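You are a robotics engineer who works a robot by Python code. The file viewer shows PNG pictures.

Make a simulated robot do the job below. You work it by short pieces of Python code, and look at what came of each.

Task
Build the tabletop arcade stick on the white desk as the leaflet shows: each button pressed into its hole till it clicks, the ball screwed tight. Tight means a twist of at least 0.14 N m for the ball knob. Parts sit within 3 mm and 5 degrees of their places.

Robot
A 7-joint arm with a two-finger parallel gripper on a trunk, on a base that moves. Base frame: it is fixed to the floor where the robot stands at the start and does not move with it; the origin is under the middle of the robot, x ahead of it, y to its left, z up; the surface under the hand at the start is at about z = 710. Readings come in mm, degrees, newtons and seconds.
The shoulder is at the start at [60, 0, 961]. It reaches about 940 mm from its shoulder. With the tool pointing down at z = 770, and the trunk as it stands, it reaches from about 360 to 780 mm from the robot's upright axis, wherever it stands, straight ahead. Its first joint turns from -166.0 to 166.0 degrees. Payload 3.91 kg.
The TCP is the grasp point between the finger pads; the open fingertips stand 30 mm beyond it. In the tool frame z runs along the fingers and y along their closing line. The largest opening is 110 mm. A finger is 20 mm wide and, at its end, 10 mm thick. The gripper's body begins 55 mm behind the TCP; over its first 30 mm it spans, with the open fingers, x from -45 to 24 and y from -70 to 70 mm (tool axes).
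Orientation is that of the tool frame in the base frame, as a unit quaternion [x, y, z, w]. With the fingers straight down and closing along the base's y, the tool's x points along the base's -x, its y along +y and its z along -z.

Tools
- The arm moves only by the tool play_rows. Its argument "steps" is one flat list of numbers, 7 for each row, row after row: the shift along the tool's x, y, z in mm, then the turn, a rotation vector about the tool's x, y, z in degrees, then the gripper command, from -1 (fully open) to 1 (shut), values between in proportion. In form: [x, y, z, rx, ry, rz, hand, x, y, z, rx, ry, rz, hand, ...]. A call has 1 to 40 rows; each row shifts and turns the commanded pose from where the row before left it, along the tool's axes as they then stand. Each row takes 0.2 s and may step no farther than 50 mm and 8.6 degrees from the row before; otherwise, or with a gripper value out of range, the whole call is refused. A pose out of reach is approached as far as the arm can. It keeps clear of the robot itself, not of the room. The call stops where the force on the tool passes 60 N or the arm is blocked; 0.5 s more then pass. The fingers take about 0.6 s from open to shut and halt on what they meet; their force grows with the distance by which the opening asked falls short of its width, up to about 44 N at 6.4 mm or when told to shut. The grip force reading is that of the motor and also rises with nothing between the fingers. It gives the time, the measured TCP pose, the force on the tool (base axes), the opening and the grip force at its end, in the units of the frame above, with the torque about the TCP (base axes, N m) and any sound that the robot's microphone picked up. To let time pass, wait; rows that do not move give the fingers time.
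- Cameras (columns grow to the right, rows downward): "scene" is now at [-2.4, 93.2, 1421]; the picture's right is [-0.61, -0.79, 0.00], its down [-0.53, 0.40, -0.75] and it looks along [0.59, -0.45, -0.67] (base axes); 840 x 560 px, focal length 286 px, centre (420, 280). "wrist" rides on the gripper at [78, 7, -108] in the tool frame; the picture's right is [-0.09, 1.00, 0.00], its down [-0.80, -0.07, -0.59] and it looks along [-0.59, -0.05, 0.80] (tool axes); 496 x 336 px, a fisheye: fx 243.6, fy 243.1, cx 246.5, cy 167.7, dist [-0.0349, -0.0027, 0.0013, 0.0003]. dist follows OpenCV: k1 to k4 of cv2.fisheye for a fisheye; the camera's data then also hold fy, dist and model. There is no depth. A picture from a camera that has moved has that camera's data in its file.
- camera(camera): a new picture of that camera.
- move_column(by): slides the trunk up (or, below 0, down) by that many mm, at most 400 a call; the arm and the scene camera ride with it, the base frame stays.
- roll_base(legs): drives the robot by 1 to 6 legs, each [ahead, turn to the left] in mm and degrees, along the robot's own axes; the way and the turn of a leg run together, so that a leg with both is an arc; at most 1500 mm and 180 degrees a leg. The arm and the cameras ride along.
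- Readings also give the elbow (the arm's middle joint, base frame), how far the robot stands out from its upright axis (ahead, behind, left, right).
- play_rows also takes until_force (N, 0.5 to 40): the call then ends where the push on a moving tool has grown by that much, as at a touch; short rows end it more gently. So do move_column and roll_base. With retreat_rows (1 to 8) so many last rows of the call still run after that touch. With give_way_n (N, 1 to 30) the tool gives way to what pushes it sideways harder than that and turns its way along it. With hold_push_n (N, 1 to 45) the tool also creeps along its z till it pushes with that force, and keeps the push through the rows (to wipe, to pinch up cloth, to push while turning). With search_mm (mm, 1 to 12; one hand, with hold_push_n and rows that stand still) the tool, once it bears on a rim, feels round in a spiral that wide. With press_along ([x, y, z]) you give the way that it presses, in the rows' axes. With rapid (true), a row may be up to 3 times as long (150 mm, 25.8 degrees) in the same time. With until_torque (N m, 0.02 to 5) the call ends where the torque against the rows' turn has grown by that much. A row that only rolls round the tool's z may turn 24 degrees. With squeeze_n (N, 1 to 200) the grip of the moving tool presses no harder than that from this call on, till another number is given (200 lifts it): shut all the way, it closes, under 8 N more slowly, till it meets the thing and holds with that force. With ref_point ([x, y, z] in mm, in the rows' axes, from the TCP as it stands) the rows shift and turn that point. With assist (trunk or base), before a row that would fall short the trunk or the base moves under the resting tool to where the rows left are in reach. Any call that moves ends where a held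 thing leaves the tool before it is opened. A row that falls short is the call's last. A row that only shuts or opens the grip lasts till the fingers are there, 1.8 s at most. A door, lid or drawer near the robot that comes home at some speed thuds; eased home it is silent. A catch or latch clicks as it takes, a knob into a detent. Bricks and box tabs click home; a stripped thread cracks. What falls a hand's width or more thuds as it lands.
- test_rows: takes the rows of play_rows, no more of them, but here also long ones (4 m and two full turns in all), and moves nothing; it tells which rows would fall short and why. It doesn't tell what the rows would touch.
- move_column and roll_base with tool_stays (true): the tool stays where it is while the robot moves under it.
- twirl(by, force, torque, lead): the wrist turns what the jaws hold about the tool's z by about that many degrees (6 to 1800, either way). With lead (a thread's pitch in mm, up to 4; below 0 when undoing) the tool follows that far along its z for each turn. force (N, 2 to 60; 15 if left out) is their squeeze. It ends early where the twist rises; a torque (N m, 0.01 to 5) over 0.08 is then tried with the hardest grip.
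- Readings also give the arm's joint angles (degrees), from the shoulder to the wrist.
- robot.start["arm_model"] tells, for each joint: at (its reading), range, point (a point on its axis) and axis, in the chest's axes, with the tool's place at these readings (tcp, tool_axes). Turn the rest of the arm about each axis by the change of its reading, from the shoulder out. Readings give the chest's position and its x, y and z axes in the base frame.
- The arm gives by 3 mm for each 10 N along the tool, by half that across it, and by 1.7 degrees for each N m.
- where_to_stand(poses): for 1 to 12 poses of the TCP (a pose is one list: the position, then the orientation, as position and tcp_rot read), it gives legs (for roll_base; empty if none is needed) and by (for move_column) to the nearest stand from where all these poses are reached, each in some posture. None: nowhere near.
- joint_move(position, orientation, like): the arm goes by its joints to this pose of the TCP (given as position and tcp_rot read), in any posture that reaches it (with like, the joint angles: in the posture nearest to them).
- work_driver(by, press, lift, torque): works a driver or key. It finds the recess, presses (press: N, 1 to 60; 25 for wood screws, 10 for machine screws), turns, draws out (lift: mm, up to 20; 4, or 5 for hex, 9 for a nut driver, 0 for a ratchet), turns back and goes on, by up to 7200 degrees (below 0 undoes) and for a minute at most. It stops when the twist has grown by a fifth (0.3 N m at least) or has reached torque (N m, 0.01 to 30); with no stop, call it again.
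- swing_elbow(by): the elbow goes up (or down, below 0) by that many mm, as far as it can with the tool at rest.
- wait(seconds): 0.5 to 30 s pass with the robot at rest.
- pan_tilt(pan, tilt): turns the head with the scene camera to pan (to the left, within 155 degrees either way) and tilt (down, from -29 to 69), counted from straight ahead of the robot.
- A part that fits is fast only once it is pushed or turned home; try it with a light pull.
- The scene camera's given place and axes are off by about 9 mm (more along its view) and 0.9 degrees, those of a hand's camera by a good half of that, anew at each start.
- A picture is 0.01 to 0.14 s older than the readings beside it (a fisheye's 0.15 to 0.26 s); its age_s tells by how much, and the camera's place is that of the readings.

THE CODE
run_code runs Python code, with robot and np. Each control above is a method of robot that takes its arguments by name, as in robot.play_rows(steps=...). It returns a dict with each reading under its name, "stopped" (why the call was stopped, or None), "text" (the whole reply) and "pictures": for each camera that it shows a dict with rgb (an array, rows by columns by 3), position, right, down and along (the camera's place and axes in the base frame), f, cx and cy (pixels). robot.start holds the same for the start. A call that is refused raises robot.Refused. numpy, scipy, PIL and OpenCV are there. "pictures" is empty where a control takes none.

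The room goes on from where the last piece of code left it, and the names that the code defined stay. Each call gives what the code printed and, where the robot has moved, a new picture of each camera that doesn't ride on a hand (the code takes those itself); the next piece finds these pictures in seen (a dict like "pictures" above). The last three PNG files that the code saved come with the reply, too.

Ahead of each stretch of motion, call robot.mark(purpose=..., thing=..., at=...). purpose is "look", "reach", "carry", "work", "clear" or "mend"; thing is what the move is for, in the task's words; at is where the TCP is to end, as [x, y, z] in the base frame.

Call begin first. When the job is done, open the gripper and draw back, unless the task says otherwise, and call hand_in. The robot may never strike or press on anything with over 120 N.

Request:
begin()

```text
The code runs in /workdir/runs/start0.
time_s: 0.0
position: [301.3, -271.1, 1011.2]
tcp_rot: [-0.001, 1.0, 0.001, 0.0]
ft_force: [-0.4, -0.4, 0.3]
torque: [0.01, -0.01, 0.02]
width: 110.4
grasp_force: 0.1
joint angles: [-17.6, -1.3, -65.2, 117.5, -1.3, 63.0, -47.0]
elbow: [78.5, -30.1, 1341.6]
trunk travel left (down, up): [-406.0, 204.0]
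robot x, y, heading: [1.4, -2.0, -0.1]
stands out: [358.0, 250.0, 258.0, 342.0]
chest position: [-1.4, -0.5, 961.2]
chest axes: [[1.0, 0.0, 0.0], [0.0, 1.0, 0.0], [0.0, 0.0, 1.0]]
head pan, tilt: [-37.5, 41.7]
at 0 s; pictures: scene
```

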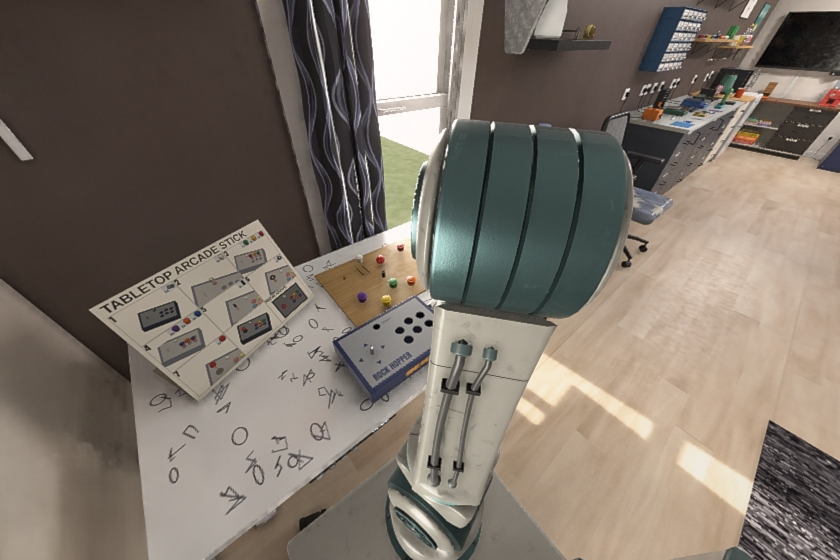

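```python
from PIL import Image
import cv2
print(robot.start.keys())
print(robot.start['arm_model'])
s=robot.camera(camera='scene'); w=robot.camera(camera='wrist')
print(s['text']); print(w['text'])
S=s['pictures']['scene']; W=w['pictures']['wrist']
print({k:v for k,v in S.items() if k!='rgb'});print({k:v for k,v in W.items() if k!='rgb'})
def crop(P,box,k,name):
    im=Image.fromarray(P['rgb'] if isinstance(P,dict) else P).crop(box); im=im.resize((int(im.width*k),int(im.height*k)),Image.LANCZOS); im.save(name)
crop(S,(80,210,330,410),5,'a.png');crop(S,(300,230,460,410),6,'b.png');crop(W,(0,0,496,336),2.5,'c.png')
```

```text
dict_keys(['stopped', 'text', 'time_s', 'position', 'tcp_rot', 'ft_force', 'torque', 'width', 'grasp_force', 'joint angles', 'elbow', 'trunk travel left (down, up)', 'robot x, y, heading', 'stands out', 'chest position', 'chest axes', 'head pan, tilt', 'pictures', 'arm_model'])
{'at': [-17.62, -1.29, -65.19, 117.52, -1.31, 63.04, -46.96], 'range': [[-164.0, 164.0], [-84.0, 118.0], [-147.0, 147.0], [2.0, 147.0], [-164.0, 164.0], [-115.0, 115.0], [-172.0, 172.0]], 'point': [[60.0, 0.0, -159.9], [60.0, 0.0, 0.1], [57.6, -0.8, 114.0], [77.4, -30.5, 380.3], [156.5, -116.6, 363.2], [301.3, -271.6, 255.2], [301.3, -271.6, 185.2]], 'axis': [[0.0, 0.0, -1.0], [-0.3028, 0.9531, 0.0], [-0.0214, -0.0068, 0.9997], [0.7378, 0.6747, 0.0204], [0.6083, -0.6514, -0.4536], [0.7309, 0.6825, 0.0001], [-0.0001, 0.0002, -1.0]], 'slides': [False, False, False, False, False, False, False], 'tcp': [301.3, -271.5, 50.2], 'tool_axes': [[-1.0, 0.0, 0.0001], [0.0, 1.0, 0.0002], [-0.0001, 0.0002, -1.0]]}
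taken
taken
{'position': array([  -2.4,   93.2, 1421. ]), 'right': array([-0.6084, -0.7936,  0.    ]), 'down': array([-0.5282,  0.4049, -0.7464]), 'along': array([ 0.5923, -0.4541, -0.6656]), 'f': 285.7, 'cx': 420.0, 'cy': 280.0, 'age_s': 0.038}
{'position': array([ 224.1, -264.1, 1119.1]), 'right': array([ 8.810e-02,  9.961e-01, -5.000e-04]), 'down': array([ 0.8008, -0.0705,  0.5947]), 'along': array([ 0.5923, -0.0529, -0.804 ]), 'f': 243.6, 'cx': 246.5, 'cy': 167.7, 'fy': 243.1, 'dist': array([-0.0349, -0.0027,  0.0013,  0.0003]), 'model': 'fisheye', 'age_s': 0.204}
at 0 s; pictures: a.png, b.png, c.png
```

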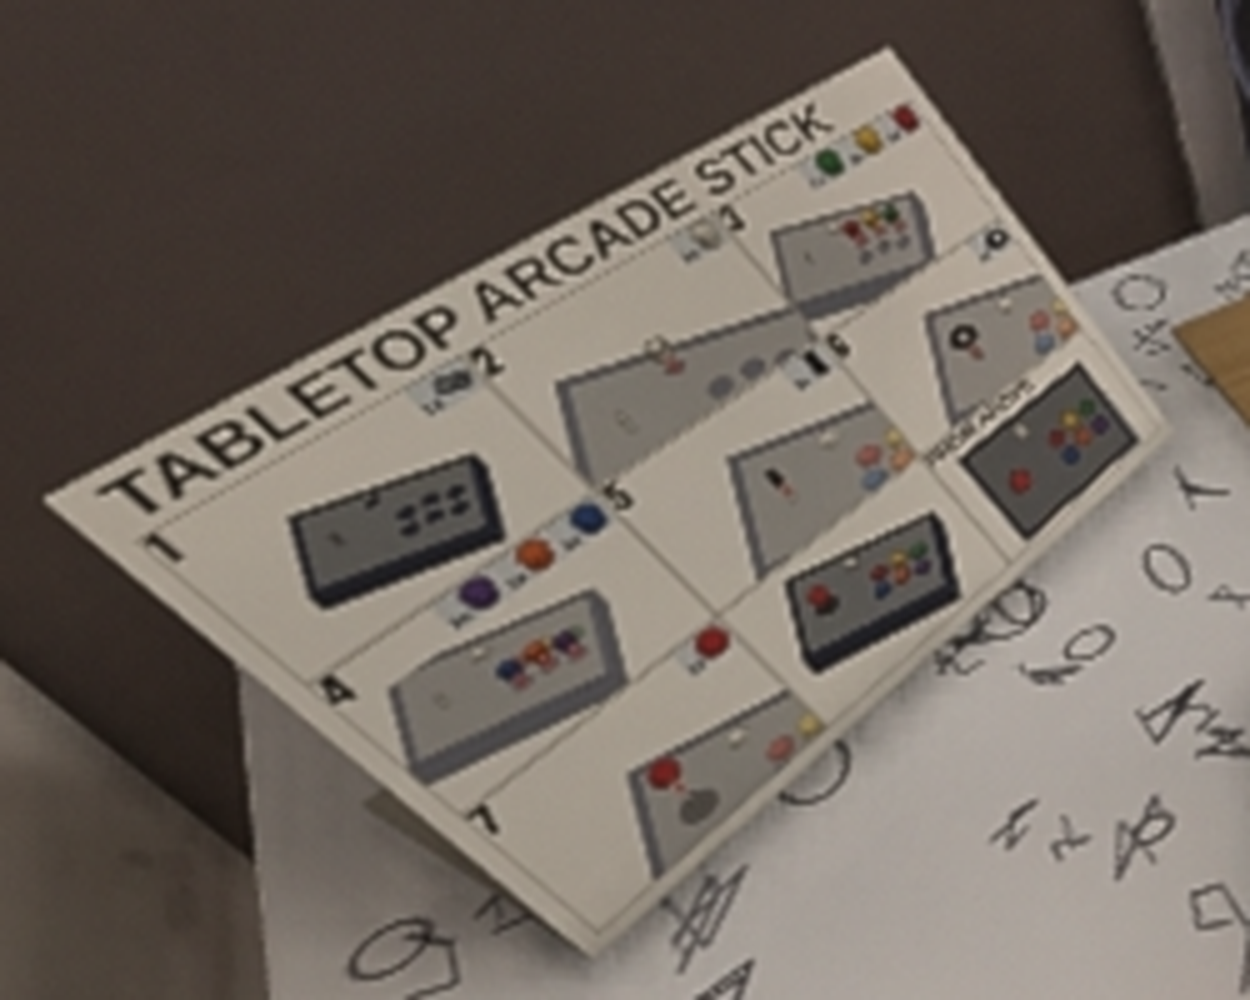

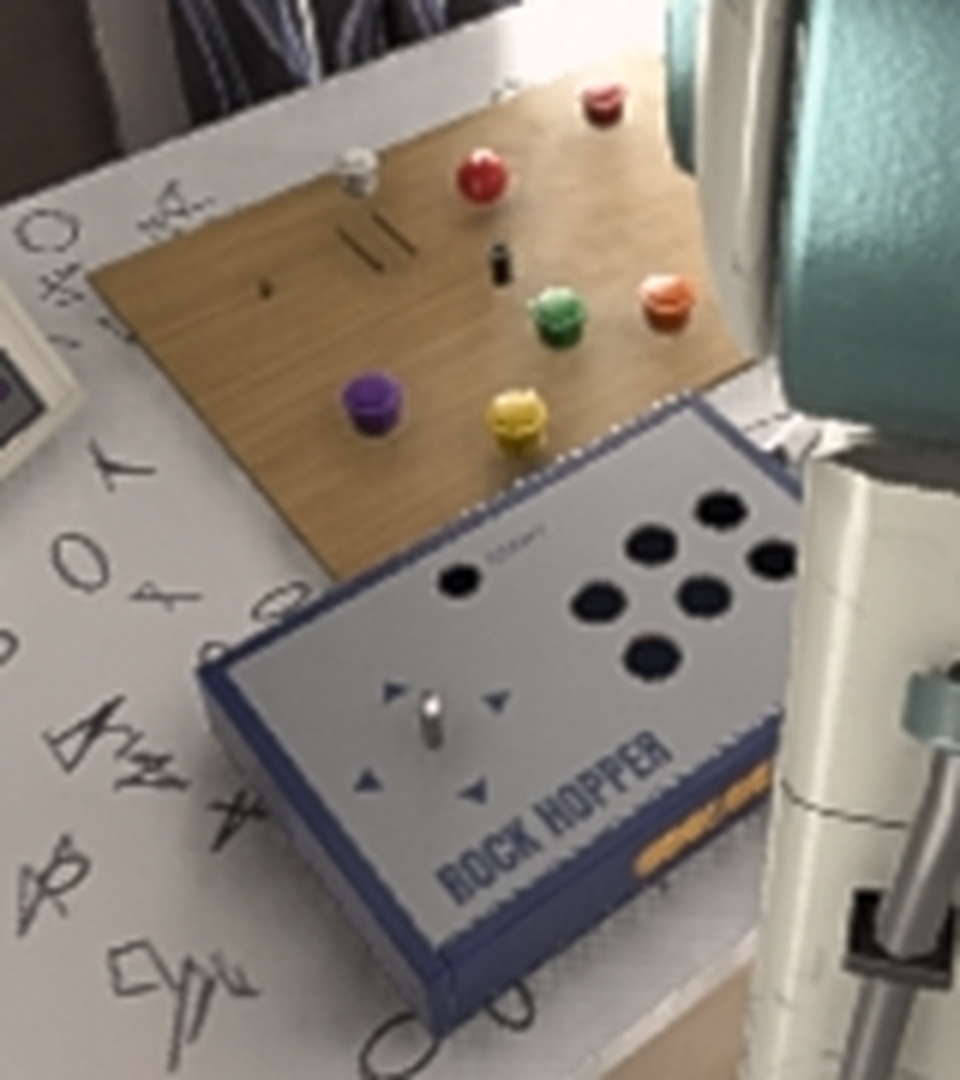

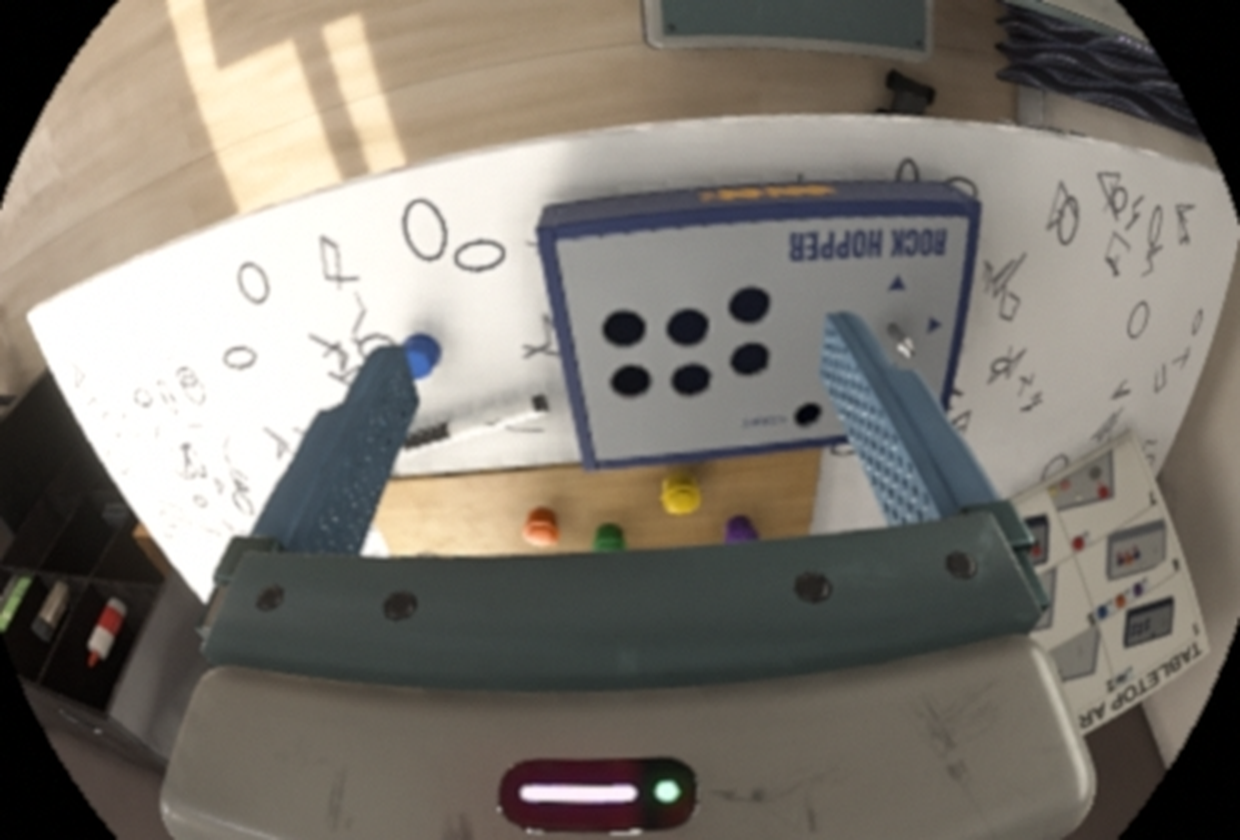

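```python
from scipy.spatial.transform import Rotation as Rot
def ray(P,u,v):
    if P.get('model')=='fisheye':
        x=(u-P['cx'])/P['f']; y=(v-P['cy'])/P['fy']; td=np.hypot(x,y); k=P['dist']; t=td
        for i in range(20):
            t=t-(t*(1+k[0]*t**2+k[1]*t**4+k[2]*t**6+k[3]*t**8)-td)/(1+3*k[0]*t**2+5*k[1]*t**4+7*k[2]*t**6+9*k[3]*t**8)
        d=np.array([np.sin(t)*x/max(td,1e-9),np.sin(t)*y/max(td,1e-9),np.cos(t)])
    else:
        d=np.array([(u-P['cx'])/P['f'],(v-P['cy'])/P['f'],1.])
    d=d[0]*P['right']+d[1]*P['down']+d[2]*P['along']
    return d/np.linalg.norm(d)
def hit(P,u,v,z):
    d=ray(P,u,v); return P['position']+d*(z-P['position'][2])/d[2]
def proj(P,X):
    X=np.asarray(X,float)-P['position']
    x=X@P['right'];y=X@P['down'];z=X@P['along']
    if P.get('model')=='fisheye':
        r=np.hypot(x,y); t=np.arctan2(r,z);k=P['dist']
        td=t*(1+k[0]*t**2+k[1]*t**4+k[2]*t**6+k[3]*t**8)
        return np.stack([P['cx']+P['f']*td*x/np.maximum(r,1e-9),P['cy']+P['fy']*td*y/np.maximum(r,1e-9)],-1)
    return np.stack([P['cx']+P['f']*x/z,P['cy']+P['f']*y/z],-1)
def tri(obs):
    A=np.zeros((3,3));b=np.zeros(3)
    for P,u,v in obs:
        d=ray(P,u,v);M=np.eye(3)-np.outer(d,d);A+=M;b+=M@P['position']
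    X=np.linalg.solve(A,b)
    return X,[np.linalg.norm(np.cross(X-P['position'],ray(P,u,v))) for P,u,v in obs]
def ortho(P,z,x0,x1,y0,y1,k,name=None,grid=50):
    # up = +x, left = +y
    xs=x1-(np.arange(int((x1-x0)*k))+.5)/k; ys=y1-(np.arange(int((y1-y0)*k))+.5)/k
    Y,X=np.meshgrid(ys,xs); uv=proj(P,np.stack([X,Y,np.full_like(X,z)],-1)).astype(np.float32)
    im=cv2.remap(P['rgb'],uv[...,0],uv[...,1],cv2.INTER_CUBIC)
    if name:
        o=im.copy()
        if grid:
            for x in np.arange(np.ceil(x0/grid)*grid,x1,grid):
                r=int((x1-x)*k); cv2.line(o,(0,r),(o.shape[1],r),(0,255,255),1); 
            for y in np.arange(np.ceil(y0/grid)*grid,y1,grid):
                c=int((y1-y)*k); cv2.line(o,(c,0),(c,o.shape[0]),(0,255,255),1)
            o=cv2.addWeighted(o,.35,im,.65,0)
            for x in np.arange(np.ceil(x0/grid)*grid,x1,grid): cv2.putText(o,str(int(x)),(2,int((x1-x)*k)-2),0,.45,(255,0,255),1)
            for y in np.arange(np.ceil(y0/grid)*grid,y1,grid): cv2.putText(o,str(int(y)),(int((y1-y)*k)+2,12),0,.45,(255,0,255),1)
        Image.fromarray(o).save(name)
    return im
S0,W0=S,W
src=np.float32([[80+44/5,210+497/5],[80+890/5,210+45/5],[80+1172/5,210+432/5],[80+592/5,210+957/5]])-.5
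H=cv2.getPerspectiveTransform(src,np.float32([[0,0],[1500,0],[1500,1050],[0,1050]]))
Image.fromarray(cv2.warpPerspective(S['rgb'],H,(1500,1050),flags=cv2.INTER_CUBIC)).save('a.png')
ortho(S,712,200,800,-750,100,1.6,'b.png');ortho(W,712,200,800,-750,100,1.6,'c.png')
sp=lambda x,y:(S,300+x/6-.5,230+y/6-.5); wp=lambda x,y:(W,x/2.5-.5,y/2.5-.5)
for n,a,b in [('start',(459,580),(807,414)),('red',(598,603),(749,358)),('yel',(651,544),(690,379)),('grn',(721,510),(630,381)),('blu',(652,657),(749,304)),('org',(705,596),(687,326)),('pur',(773,559),(623,328)),('yb',(517,412),(681,496)),('ob',(668,297),(540,528)),('shaft',(430,703),(906,350))]:
    print(n,tri([sp(*a),wp(*b)]))
```

```text
start (array([ 514.55090454, -137.23751985,  739.30337942]), [np.float64(3.0578507876823893), np.float64(3.0578507876823977)])
red (array([ 461.50946042, -186.31497531,  735.98399061]), [np.float64(3.573319439156411), np.float64(3.5733194391563)])
yel (array([ 478.59740013, -231.02846054,  733.05582408]), [np.float64(3.5530500132140723), np.float64(3.553050013214245)])
grn (array([ 478.99639102, -276.76932194,  728.32356489]), [np.float64(3.025255449444177), np.float64(3.0252554494442894)])
blu (array([ 415.57794787, -187.53787094,  739.27172853]), [np.float64(4.196263172502843), np.float64(4.196263172503086)])
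org (array([ 431.98544634, -231.86915064,  735.8234137 ]), [np.float64(4.106891176801514), np.float64(4.106891176801532)])
pur (array([ 433.78868437, -277.67770751,  729.1439137 ]), [np.float64(4.428535629844293), np.float64(4.428535629844142)])
yb (array([ 627.68081456, -239.81591979,  704.72275973]), [np.float64(3.460910806673107), np.float64(3.4609108066734535)])
ob (array([ 682.89409008, -387.27352917,  679.35838613]), [np.float64(0.8873202238312297), np.float64(0.8873202238310989)])
shaft (array([435.11691573, -78.58189306, 776.40297819]), [np.float64(1.9392514125386164), np.float64(1.9392514125386051)])
at 0 s; pictures: a.png, b.png, c.png
```

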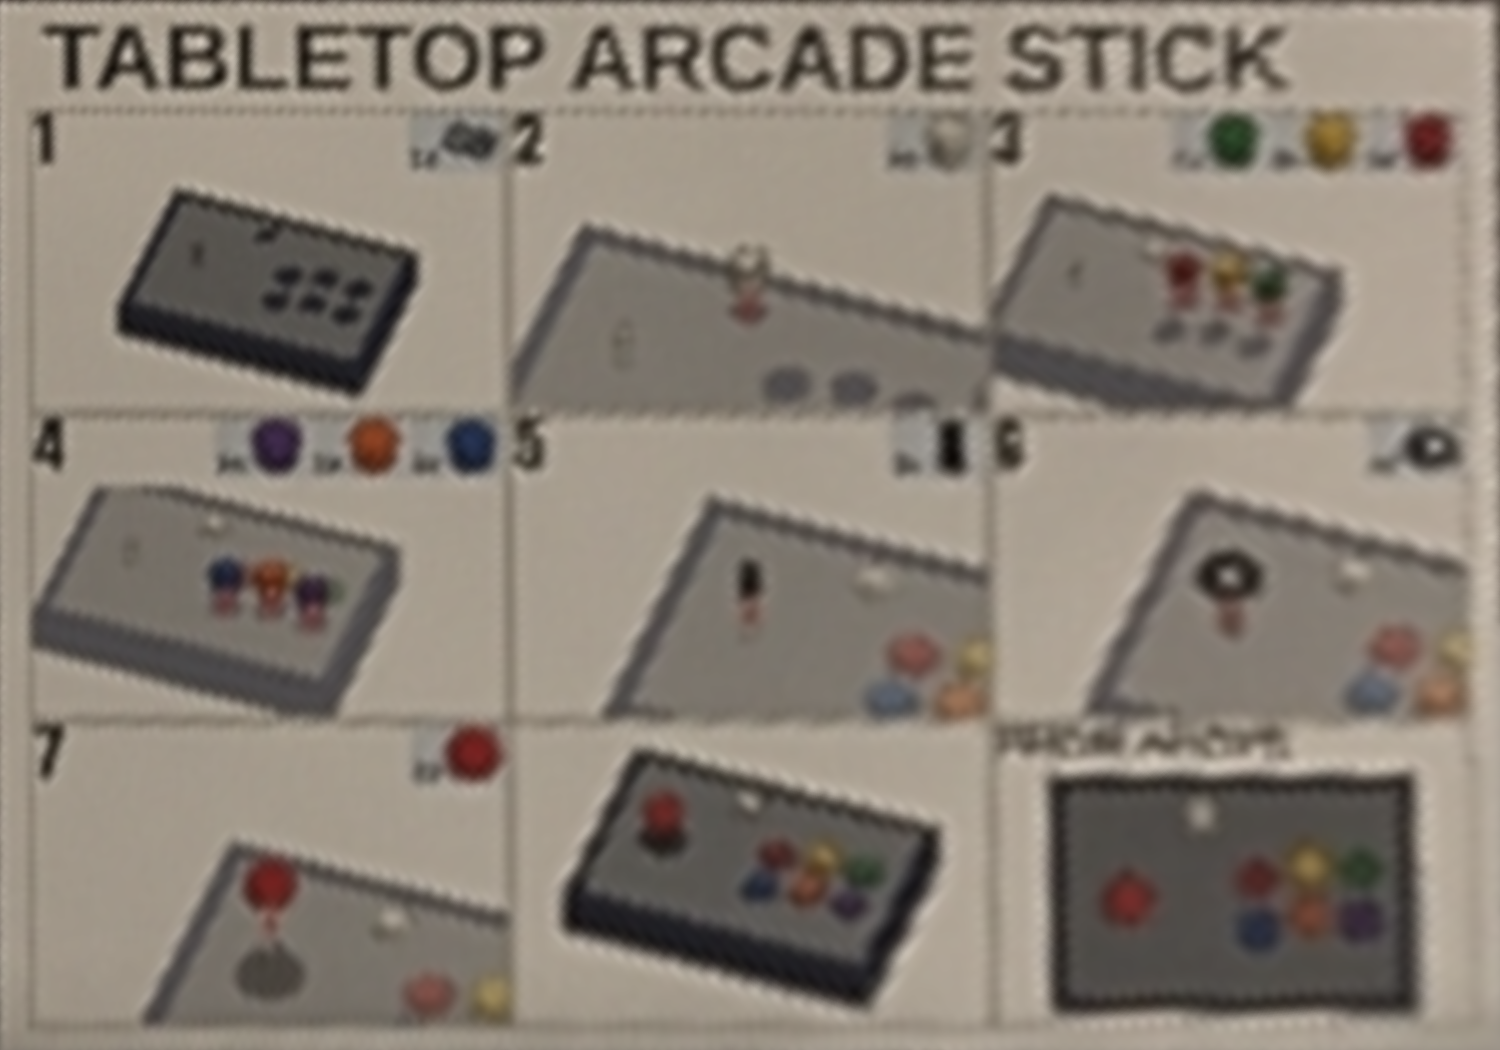

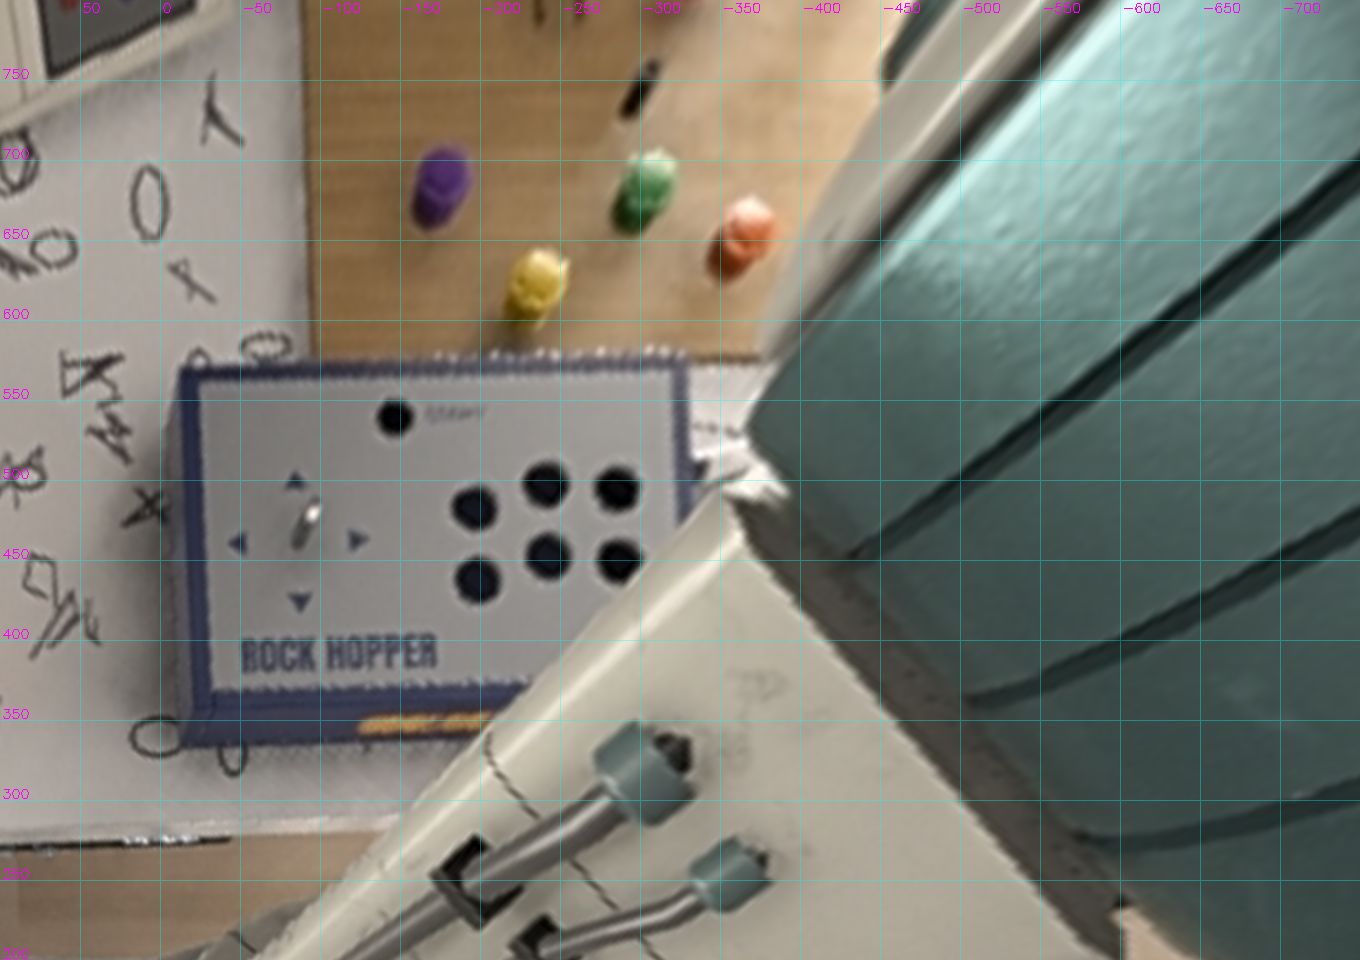

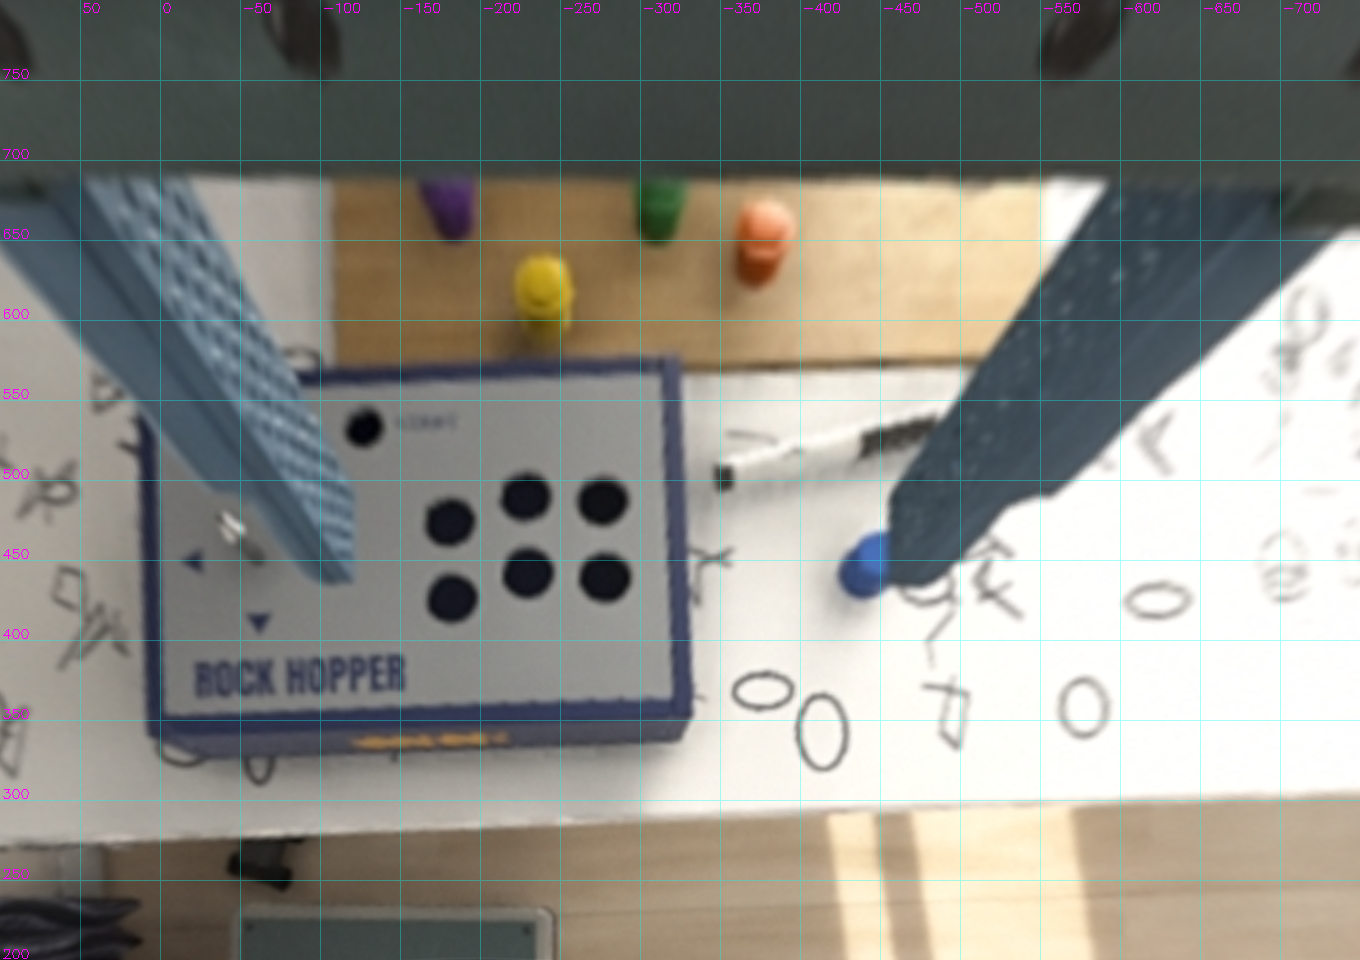

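```python
ims=[robot.camera(camera='scene')['pictures']['scene']['rgb'].astype(float) for i in range(8)]
Sm=dict(S0);Sm['rgb']=np.mean(ims,0).astype(np.uint8)
ortho(Sm,714,550,1000,-600,0,2.2,'a.png')
crop(Sm,(320,230,430,310),12,'b.png')
for n,a,z in [('white',(357,165),740),('ball',(483,176),735),('red',(603,97),745),('sleeve',(500,283),716),('dot',(265,290),716),('rail',(378,245),716)]:
    print(n,hit(*sp(*a),z))
q=[0,1,0,0]
print(robot.where_to_stand(poses=[[830,-250,750]+q,[830,-440,750]+q,[400,-180,780]+q,[430,-80,800]+q,[430,-440,750]+q])['text'])
print(robot.where_to_stand(poses=[[830,-250,750]+q])['text'])
print(robot.where_to_stand(poses=[[830,-440,750]+q])['text'])
```

```text
white [ 857.65882671 -263.60556649  740.        ]
ball [ 803.09792598 -326.05178207  735.        ]
red [ 817.34720247 -431.73086713  745.        ]
sleeve [ 724.83502845 -288.42655658  716.        ]
dot [ 808.2726566  -168.67443276  716.        ]
rail [ 804.18934771 -245.98604471  716.        ]
legs: [[0.0, -51.3], [480.2, 0.0], [0.0, 66.3]]
by: -300.0
legs: [[0.0, -18.4], [237.2, 0.0], [0.0, 18.4]]
by: 100.0
legs: [[0.0, -53.1], [375.0, 0.0], [0.0, 53.1]]
by: 100.0
at 0 s; pictures: scene, a.png, b.png
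```

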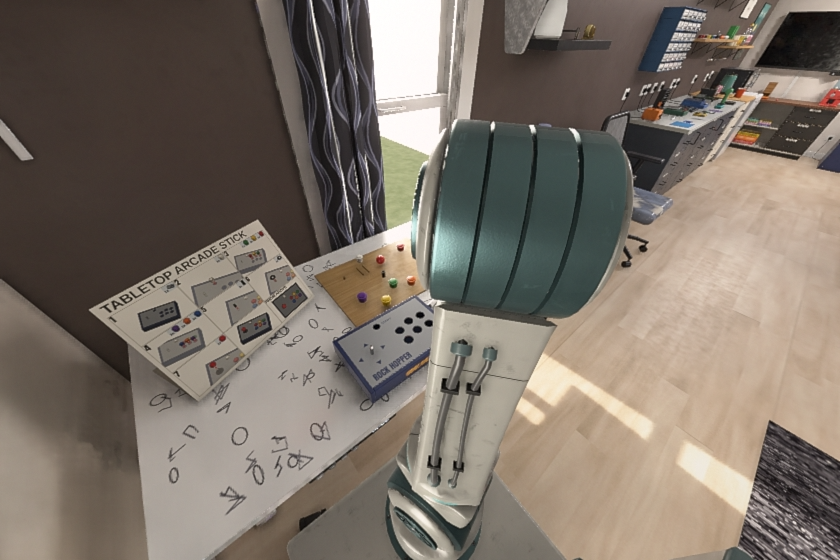

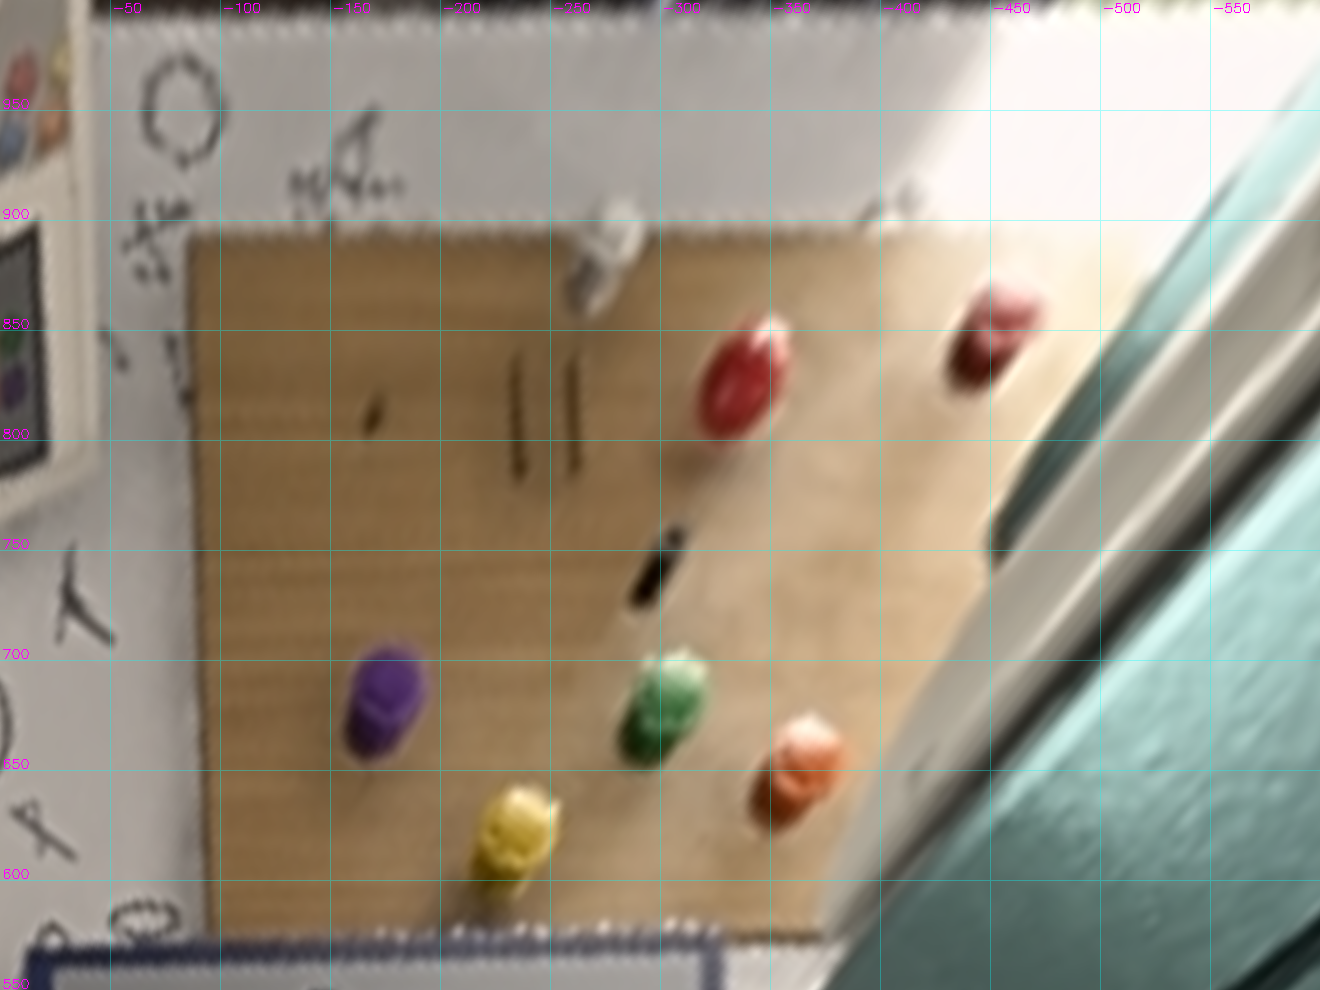

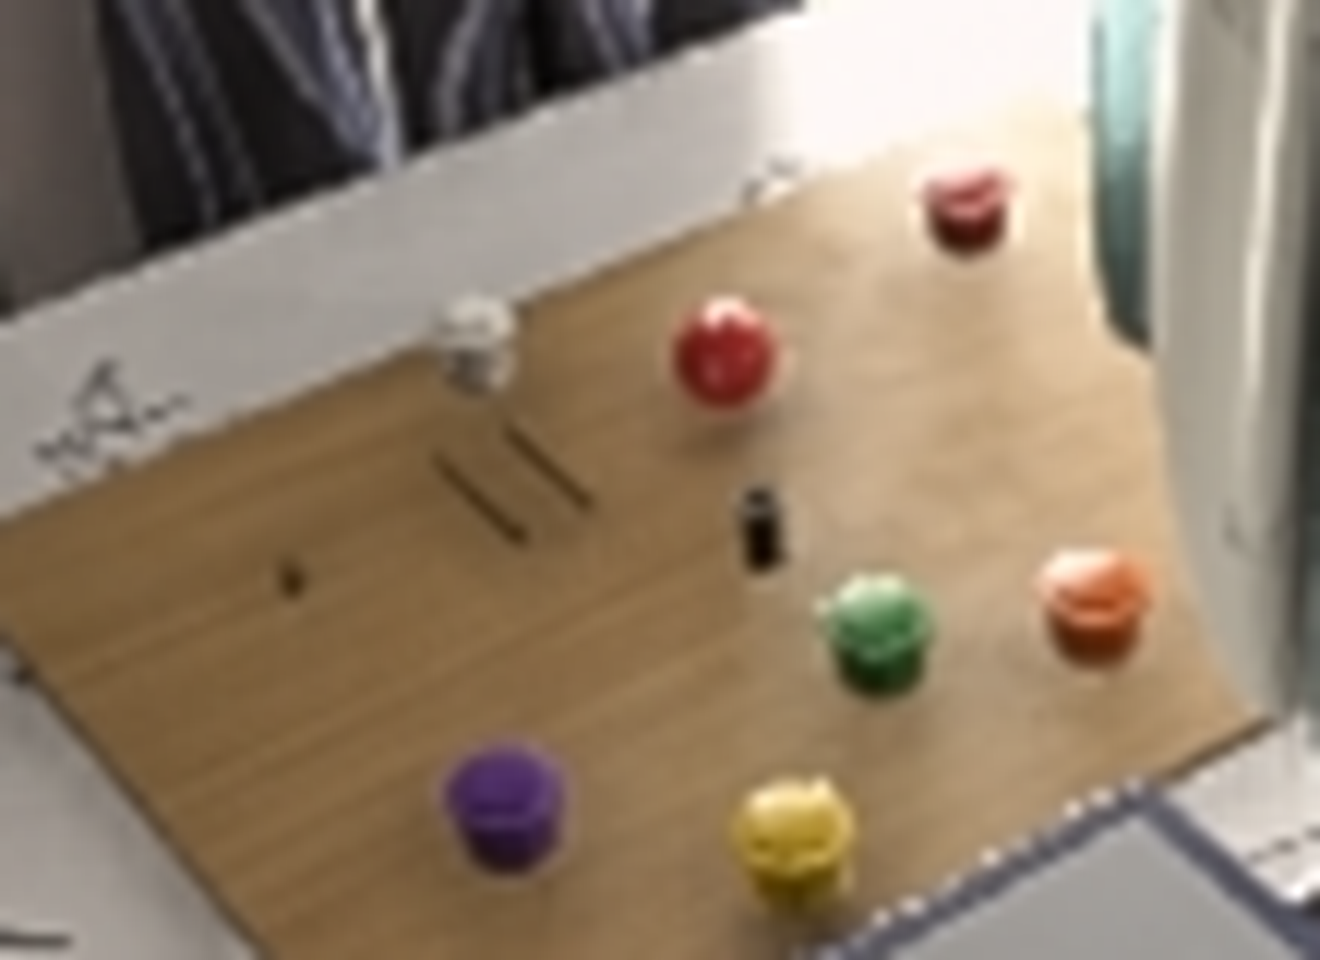

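```python
crop(Sm,(200,380,620,560),3.5,'a.png')
crop(W0,(230,0,496,80),5.5,'b.png')
ortho(W0,710,100,900,-1100,500,0.9,'c.png',100)
for z in (200,300,400,500):
    print(z,hit(S0,288,548,z),hit(S0,390,468,z),hit(S0,497,475,z),hit(S0,555,558,z),hit(*wp(645,45),z),hit(*wp(932,55),z))
print(hit(S0,312,522,30),hit(*wp(908,95),30))
```

```text
200 [335.46248732 354.58739474 200.        ] [323.3520118  -16.92463911 200.        ] [  68.06569404 -313.7445832   200.        ] [-185.87031586 -288.48860353  200.        ] [ 236.48110424 -226.18395143  200.        ] [232.77826433 229.77447495 200.        ]
300 [307.79152194 333.1797457  300.        ] [296.67289535  -7.90542214 300.        ] [  62.29454793 -280.41578851  300.        ] [-170.84408196 -257.22827564  300.        ] [ 235.13401423 -230.30929672  300.        ] [231.83405104 176.03990037 300.        ]
400 [280.12055656 311.77209666 400.        ] [269.99377891   1.11379482 400.        ] [  56.52340182 -247.08699381  400.        ] [-155.81784807 -225.96794775  400.        ] [ 233.78692423 -234.43464201  400.        ] [230.88983775 122.30532579 400.        ]
500 [252.44959118 290.36444763 500.        ] [243.31466246  10.13301178 500.        ] [  50.7522557  -213.75819912  500.        ] [-140.79161417 -194.70761986  500.        ] [ 232.43983422 -238.55998731  500.        ] [229.94562446  68.57075122 500.        ]
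[399.3903895 295.6211877  30.       ] [322.21337253 268.99559522  30.        ]
at 0 s; pictures: a.png, b.png, c.png
```

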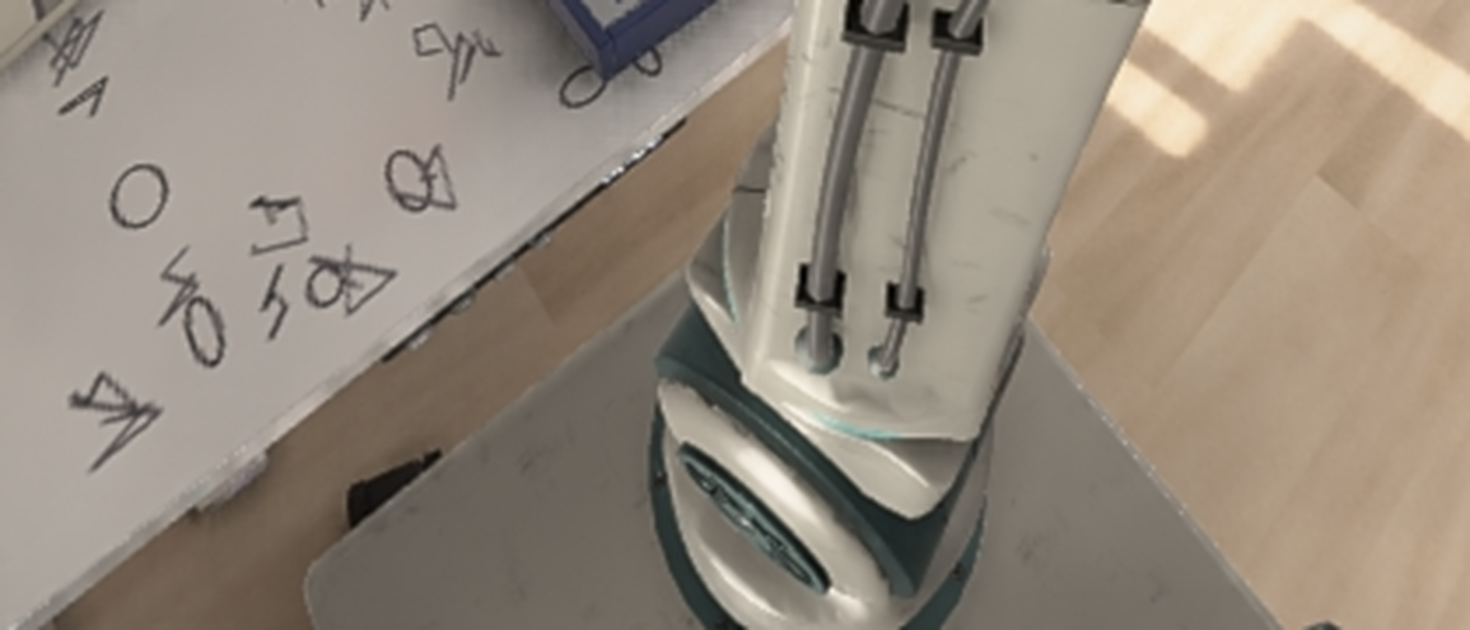

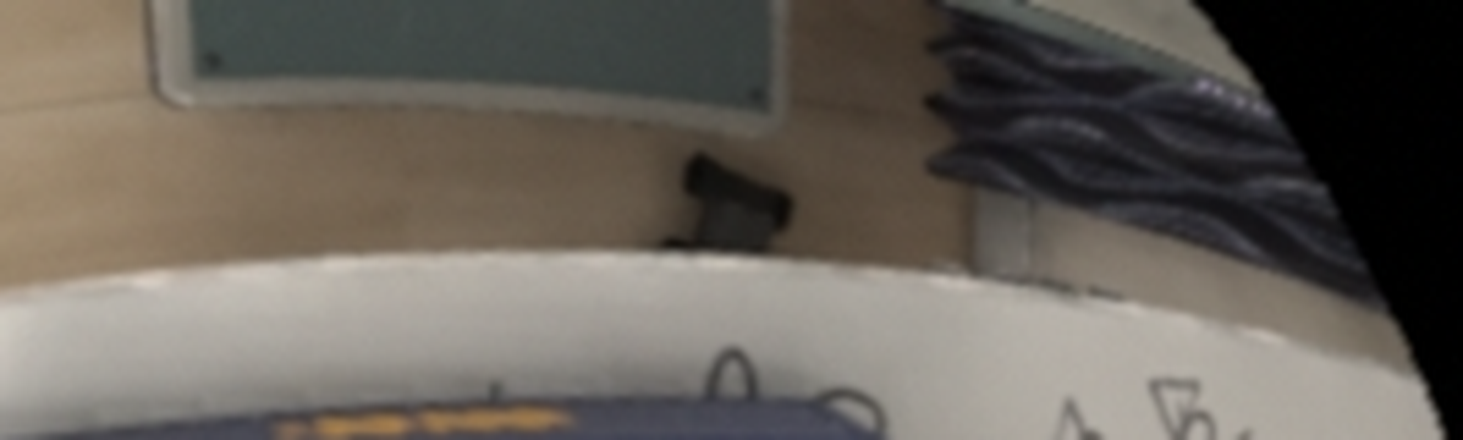

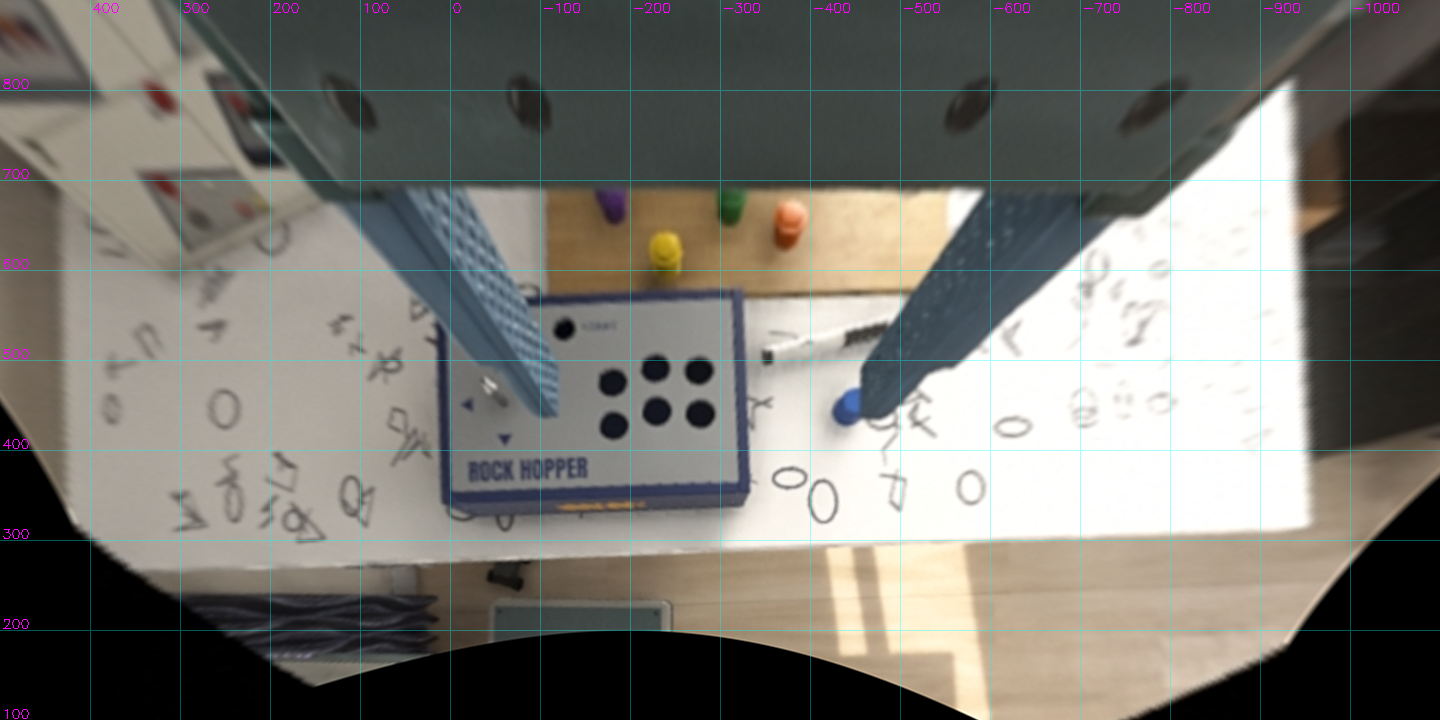

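```python
p0=np.array(robot.start['position']);R0=Rot.from_quat(robot.start['tcp_rot'])
def Rdown(yaw): return Rot.from_euler('z',yaw,degrees=True)*Rot.from_quat([0,1,0,0])
def trow(pts,p=None,R=None):
    p=p0 if p is None else p; R=R0 if R is None else R; st=[]
    for q,Q in pts:
        q=np.array(q,float); st+=list(R.inv().apply(q-p))+list((R.inv()*Q).as_rotvec(degrees=True))+[-1]; p,R=q,Q
    return robot.test_rows(steps=[float(x) for x in st])
r=trow([([300,-100,900],Rdown(0)),([300,-100,780],Rdown(0))]);print(r)
for ang in (0,25,45):
  for d in (200,230,260,280,300):
    x,y=60+d*np.cos(np.radians(ang)),d*np.sin(np.radians(ang))
    print(ang,d,trow([([450,0,900],Rdown(0)),([x,y,850],Rdown(0)),([x,y,780],Rdown(0))])['text'][:330])
for d in (680,700,710,720,730):
    print(d,trow([([450,0,900],Rdown(0)),([60+d,0,850],Rdown(0)),([60+d,0,760],Rdown(0))])['text'][:300])
```

```text
{'stopped': None, 'text': 'would fall short: row 2 (row 2: joint 4 at its end (1 is at the shoulder); short by 88.0 mm and 0.0 degrees; the last pose is in reach with the trunk moved by -100.0 mm; with assist the robot looks for a place from which the rows are in reach)', 'would fall short': 'row 2 (row 2: joint 4 at its end (1 is at the shoulder); short by 88.0 mm and 0.0 degrees; the last pose is in reach with the trunk moved by -100.0 mm; with assist the robot looks for a place from which the rows are in reach)', 'pictures': {}}
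0 200 would fall short: row 2, 3 (row 2: joint 4 at its end (1 is at the shoulder); short by 63.0 mm and 0.0 degrees; the last pose is in reach with the trunk moved by -200.0 mm; with assist the robot looks for a place from which the rows are in reach)
0 230 would fall short: row 2, 3 (row 2: joint 4 at its end (1 is at the shoulder); short by 35.0 mm and 0.0 degrees; the last pose is in reach with the trunk moved by -150.0 mm; with assist the robot looks for a place from which the rows are in reach)
0 260 would fall short: row 2, 3 (row 2: joint 4 at its end (1 is at the shoulder); short by 6.0 mm and 0.0 degrees; the last pose is in reach with the trunk moved by -100.0 mm; with assist the robot looks for a place from which the rows are in reach)
0 280 every row is in reach
0 300 every row is in reach
25 200 would fall short: row 2, 3 (row 2: joint 4 at its end (1 is at the shoulder); short by 81.0 mm and 0.0 degrees; the last pose is in reach with the trunk moved by -200.0 mm; with assist the robot looks for a place from which the rows are in reach)
25 230 would fall short: row 2, 3 (row 2: joint 4 at its end (1 is at the shoulder); short by 50.0 mm and 0.0 degrees; the last pose is in reach with the trunk moved by -150.0 mm; with assist the robot looks for a place from which the rows are in reach)
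25 260 would fall short: row 2, 3 (row 2: joint 4 at its end (1 is at the shoulder); short by 12.0 mm and 0.0 degrees; the last pose is in reach with the trunk moved by -100.0 mm; with assist the robot looks for a place from which the rows are in reach)
25 280 every row is in reach
25 300 every row is in reach
45 200 would fall short: row 2, 3 (row 2: joint 4 at its end (1 is at the shoulder); short by 121.0 mm and 0.0 degrees; the last pose is in reach with the trunk moved by -200.0 mm; with assist the robot looks for a place from which the rows are in reach)
45 230 would fall short: row 2, 3 (row 2: joint 4 at its end (1 is at the shoulder); short by 91.0 mm and 0.0 degrees; the last pose is in reach with the trunk moved by -150.0 mm; with assist the robot looks for a place from which the rows are in reach)
45 260 would fall short: row 2, 3 (row 2: joint 4 at its end (1 is at the shoulder); short by 24.0 mm and 0.0 degrees; the last pose is in reach with the trunk moved by -100.0 mm; with assist the robot looks for a place from which the rows are in reach)
45 280 every row is in reach
45 300 every row is in reach
680 every row is in reach
700 every row is in reach
710 every row is in reach
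720 every row is in reach
730 would fall short: row 2 (row 2: the arm is stretched; short by 4.0 mm and 0.0 degrees; another posture of the arm reaches the last pose; with assist the robot looks for a place from which the rows are in reach)
at 0 s; pictures: scene
```

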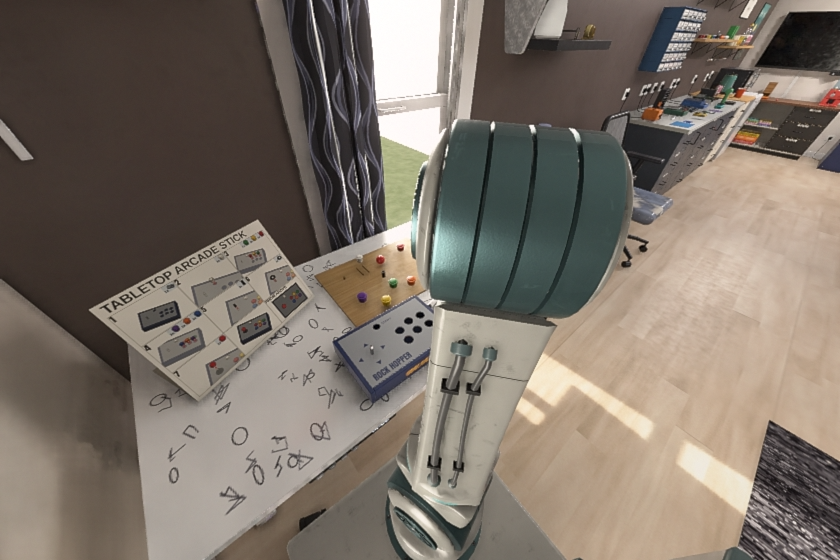

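```python
robot.mark(purpose='reach',thing='white start button',at=[865,-279,770])
r=robot.move_column(by=50);print(r['text'])
r=robot.roll_base(legs=[[0,-90],[295,0],[165,90]]);print(r['text'])
robot.mark(purpose='look',thing='arcade stick parts',at=r['position'])
r=robot.pan_tilt(pan=0,tilt=52);print(r['text'])
Ws=[W0]
def wpic(name='w.png',k=2.5):
    P=robot.camera(camera='wrist')['pictures']['wrist'];Ws.append(P)
    if name: crop(P,(0,0,496,336),k,name)
    print('wrist pic',len(Ws)-1);return P
wpic();
```

```text
time_s: 1.2
position: [301.9, -270.2, 1061.3]
tcp_rot: [-0.001, 1.0, 0.001, 0.0]
ft_force: [-0.5, 0.7, -0.1]
torque: [0.01, 0.01, -0.02]
width: 110.4
grasp_force: 0.0
joint angles: [-16.6, -1.2, -64.3, 117.5, -1.2, 63.0, -47.1]
elbow: [77.4, -29.8, 1390.4]
trunk travel left (down, up): [-456.0, 154.0]
robot x, y, heading: [1.4, -2.0, -0.1]
stands out: [357.0, 250.0, 258.0, 342.0]
chest position: [-0.6, -0.7, 1009.5]
chest axes: [[1.0, 0.0, 0.0001], [0.0, 1.0, 0.0], [-0.0001, 0.0, 1.0]]
head pan, tilt: [-37.5, 41.7]
time_s: 7.2
position: [131.9, -384.0, 1060.0]
tcp_rot: [0.248, 0.969, 0.001, -0.001]
ft_force: [-0.4, -0.1, 0.3]
torque: [-0.02, 0.01, 0.02]
width: 110.4
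grasp_force: 0.0
joint angles: [-16.6, -1.2, -64.3, 117.5, -1.2, 63.0, -47.1]
elbow: [54.0, -64.1, 1391.0]
trunk travel left (down, up): [-455.0, 155.0]
robot x, y, heading: [-1.3, 0.1, -29.0]
stands out: [358.0, 252.0, 258.0, 342.0]
chest position: [-0.5, -0.7, 1009.5]
chest axes: [[0.8755, -0.4831, 0.0], [0.4831, 0.8755, 0.0], [0.0, 0.0, 1.0]]
head pan, tilt: [-37.5, 41.7]
stops so far: 1
stopped in leg 1: the robot was blocked (the scanner: something stands in the base's way); the commanded pose is now the measured one
time_s: 8.7
position: [131.7, -384.0, 1060.0]
tcp_rot: [0.248, 0.969, 0.001, -0.001]
ft_force: [0.1, -0.4, 0.8]
torque: [0.02, 0.02, -0.02]
width: 110.4
grasp_force: 0.0
joint angles: [-16.6, -1.2, -64.3, 117.5, -1.2, 63.0, -47.1]
elbow: [54.0, -64.1, 1391.0]
trunk travel left (down, up): [-455.0, 155.0]
robot x, y, heading: [-1.3, 0.1, -29.0]
stands out: [358.0, 252.0, 258.0, 342.0]
chest position: [-0.5, -0.7, 1009.5]
chest axes: [[0.8754, -0.4834, 0.0], [0.4834, 0.8754, 0.0], [0.0, 0.0, 1.0]]
head pan, tilt: [0.0, 52.0]
stops so far: 1
wrist pic 1
at 9 s; pictures: scene, w.png
```

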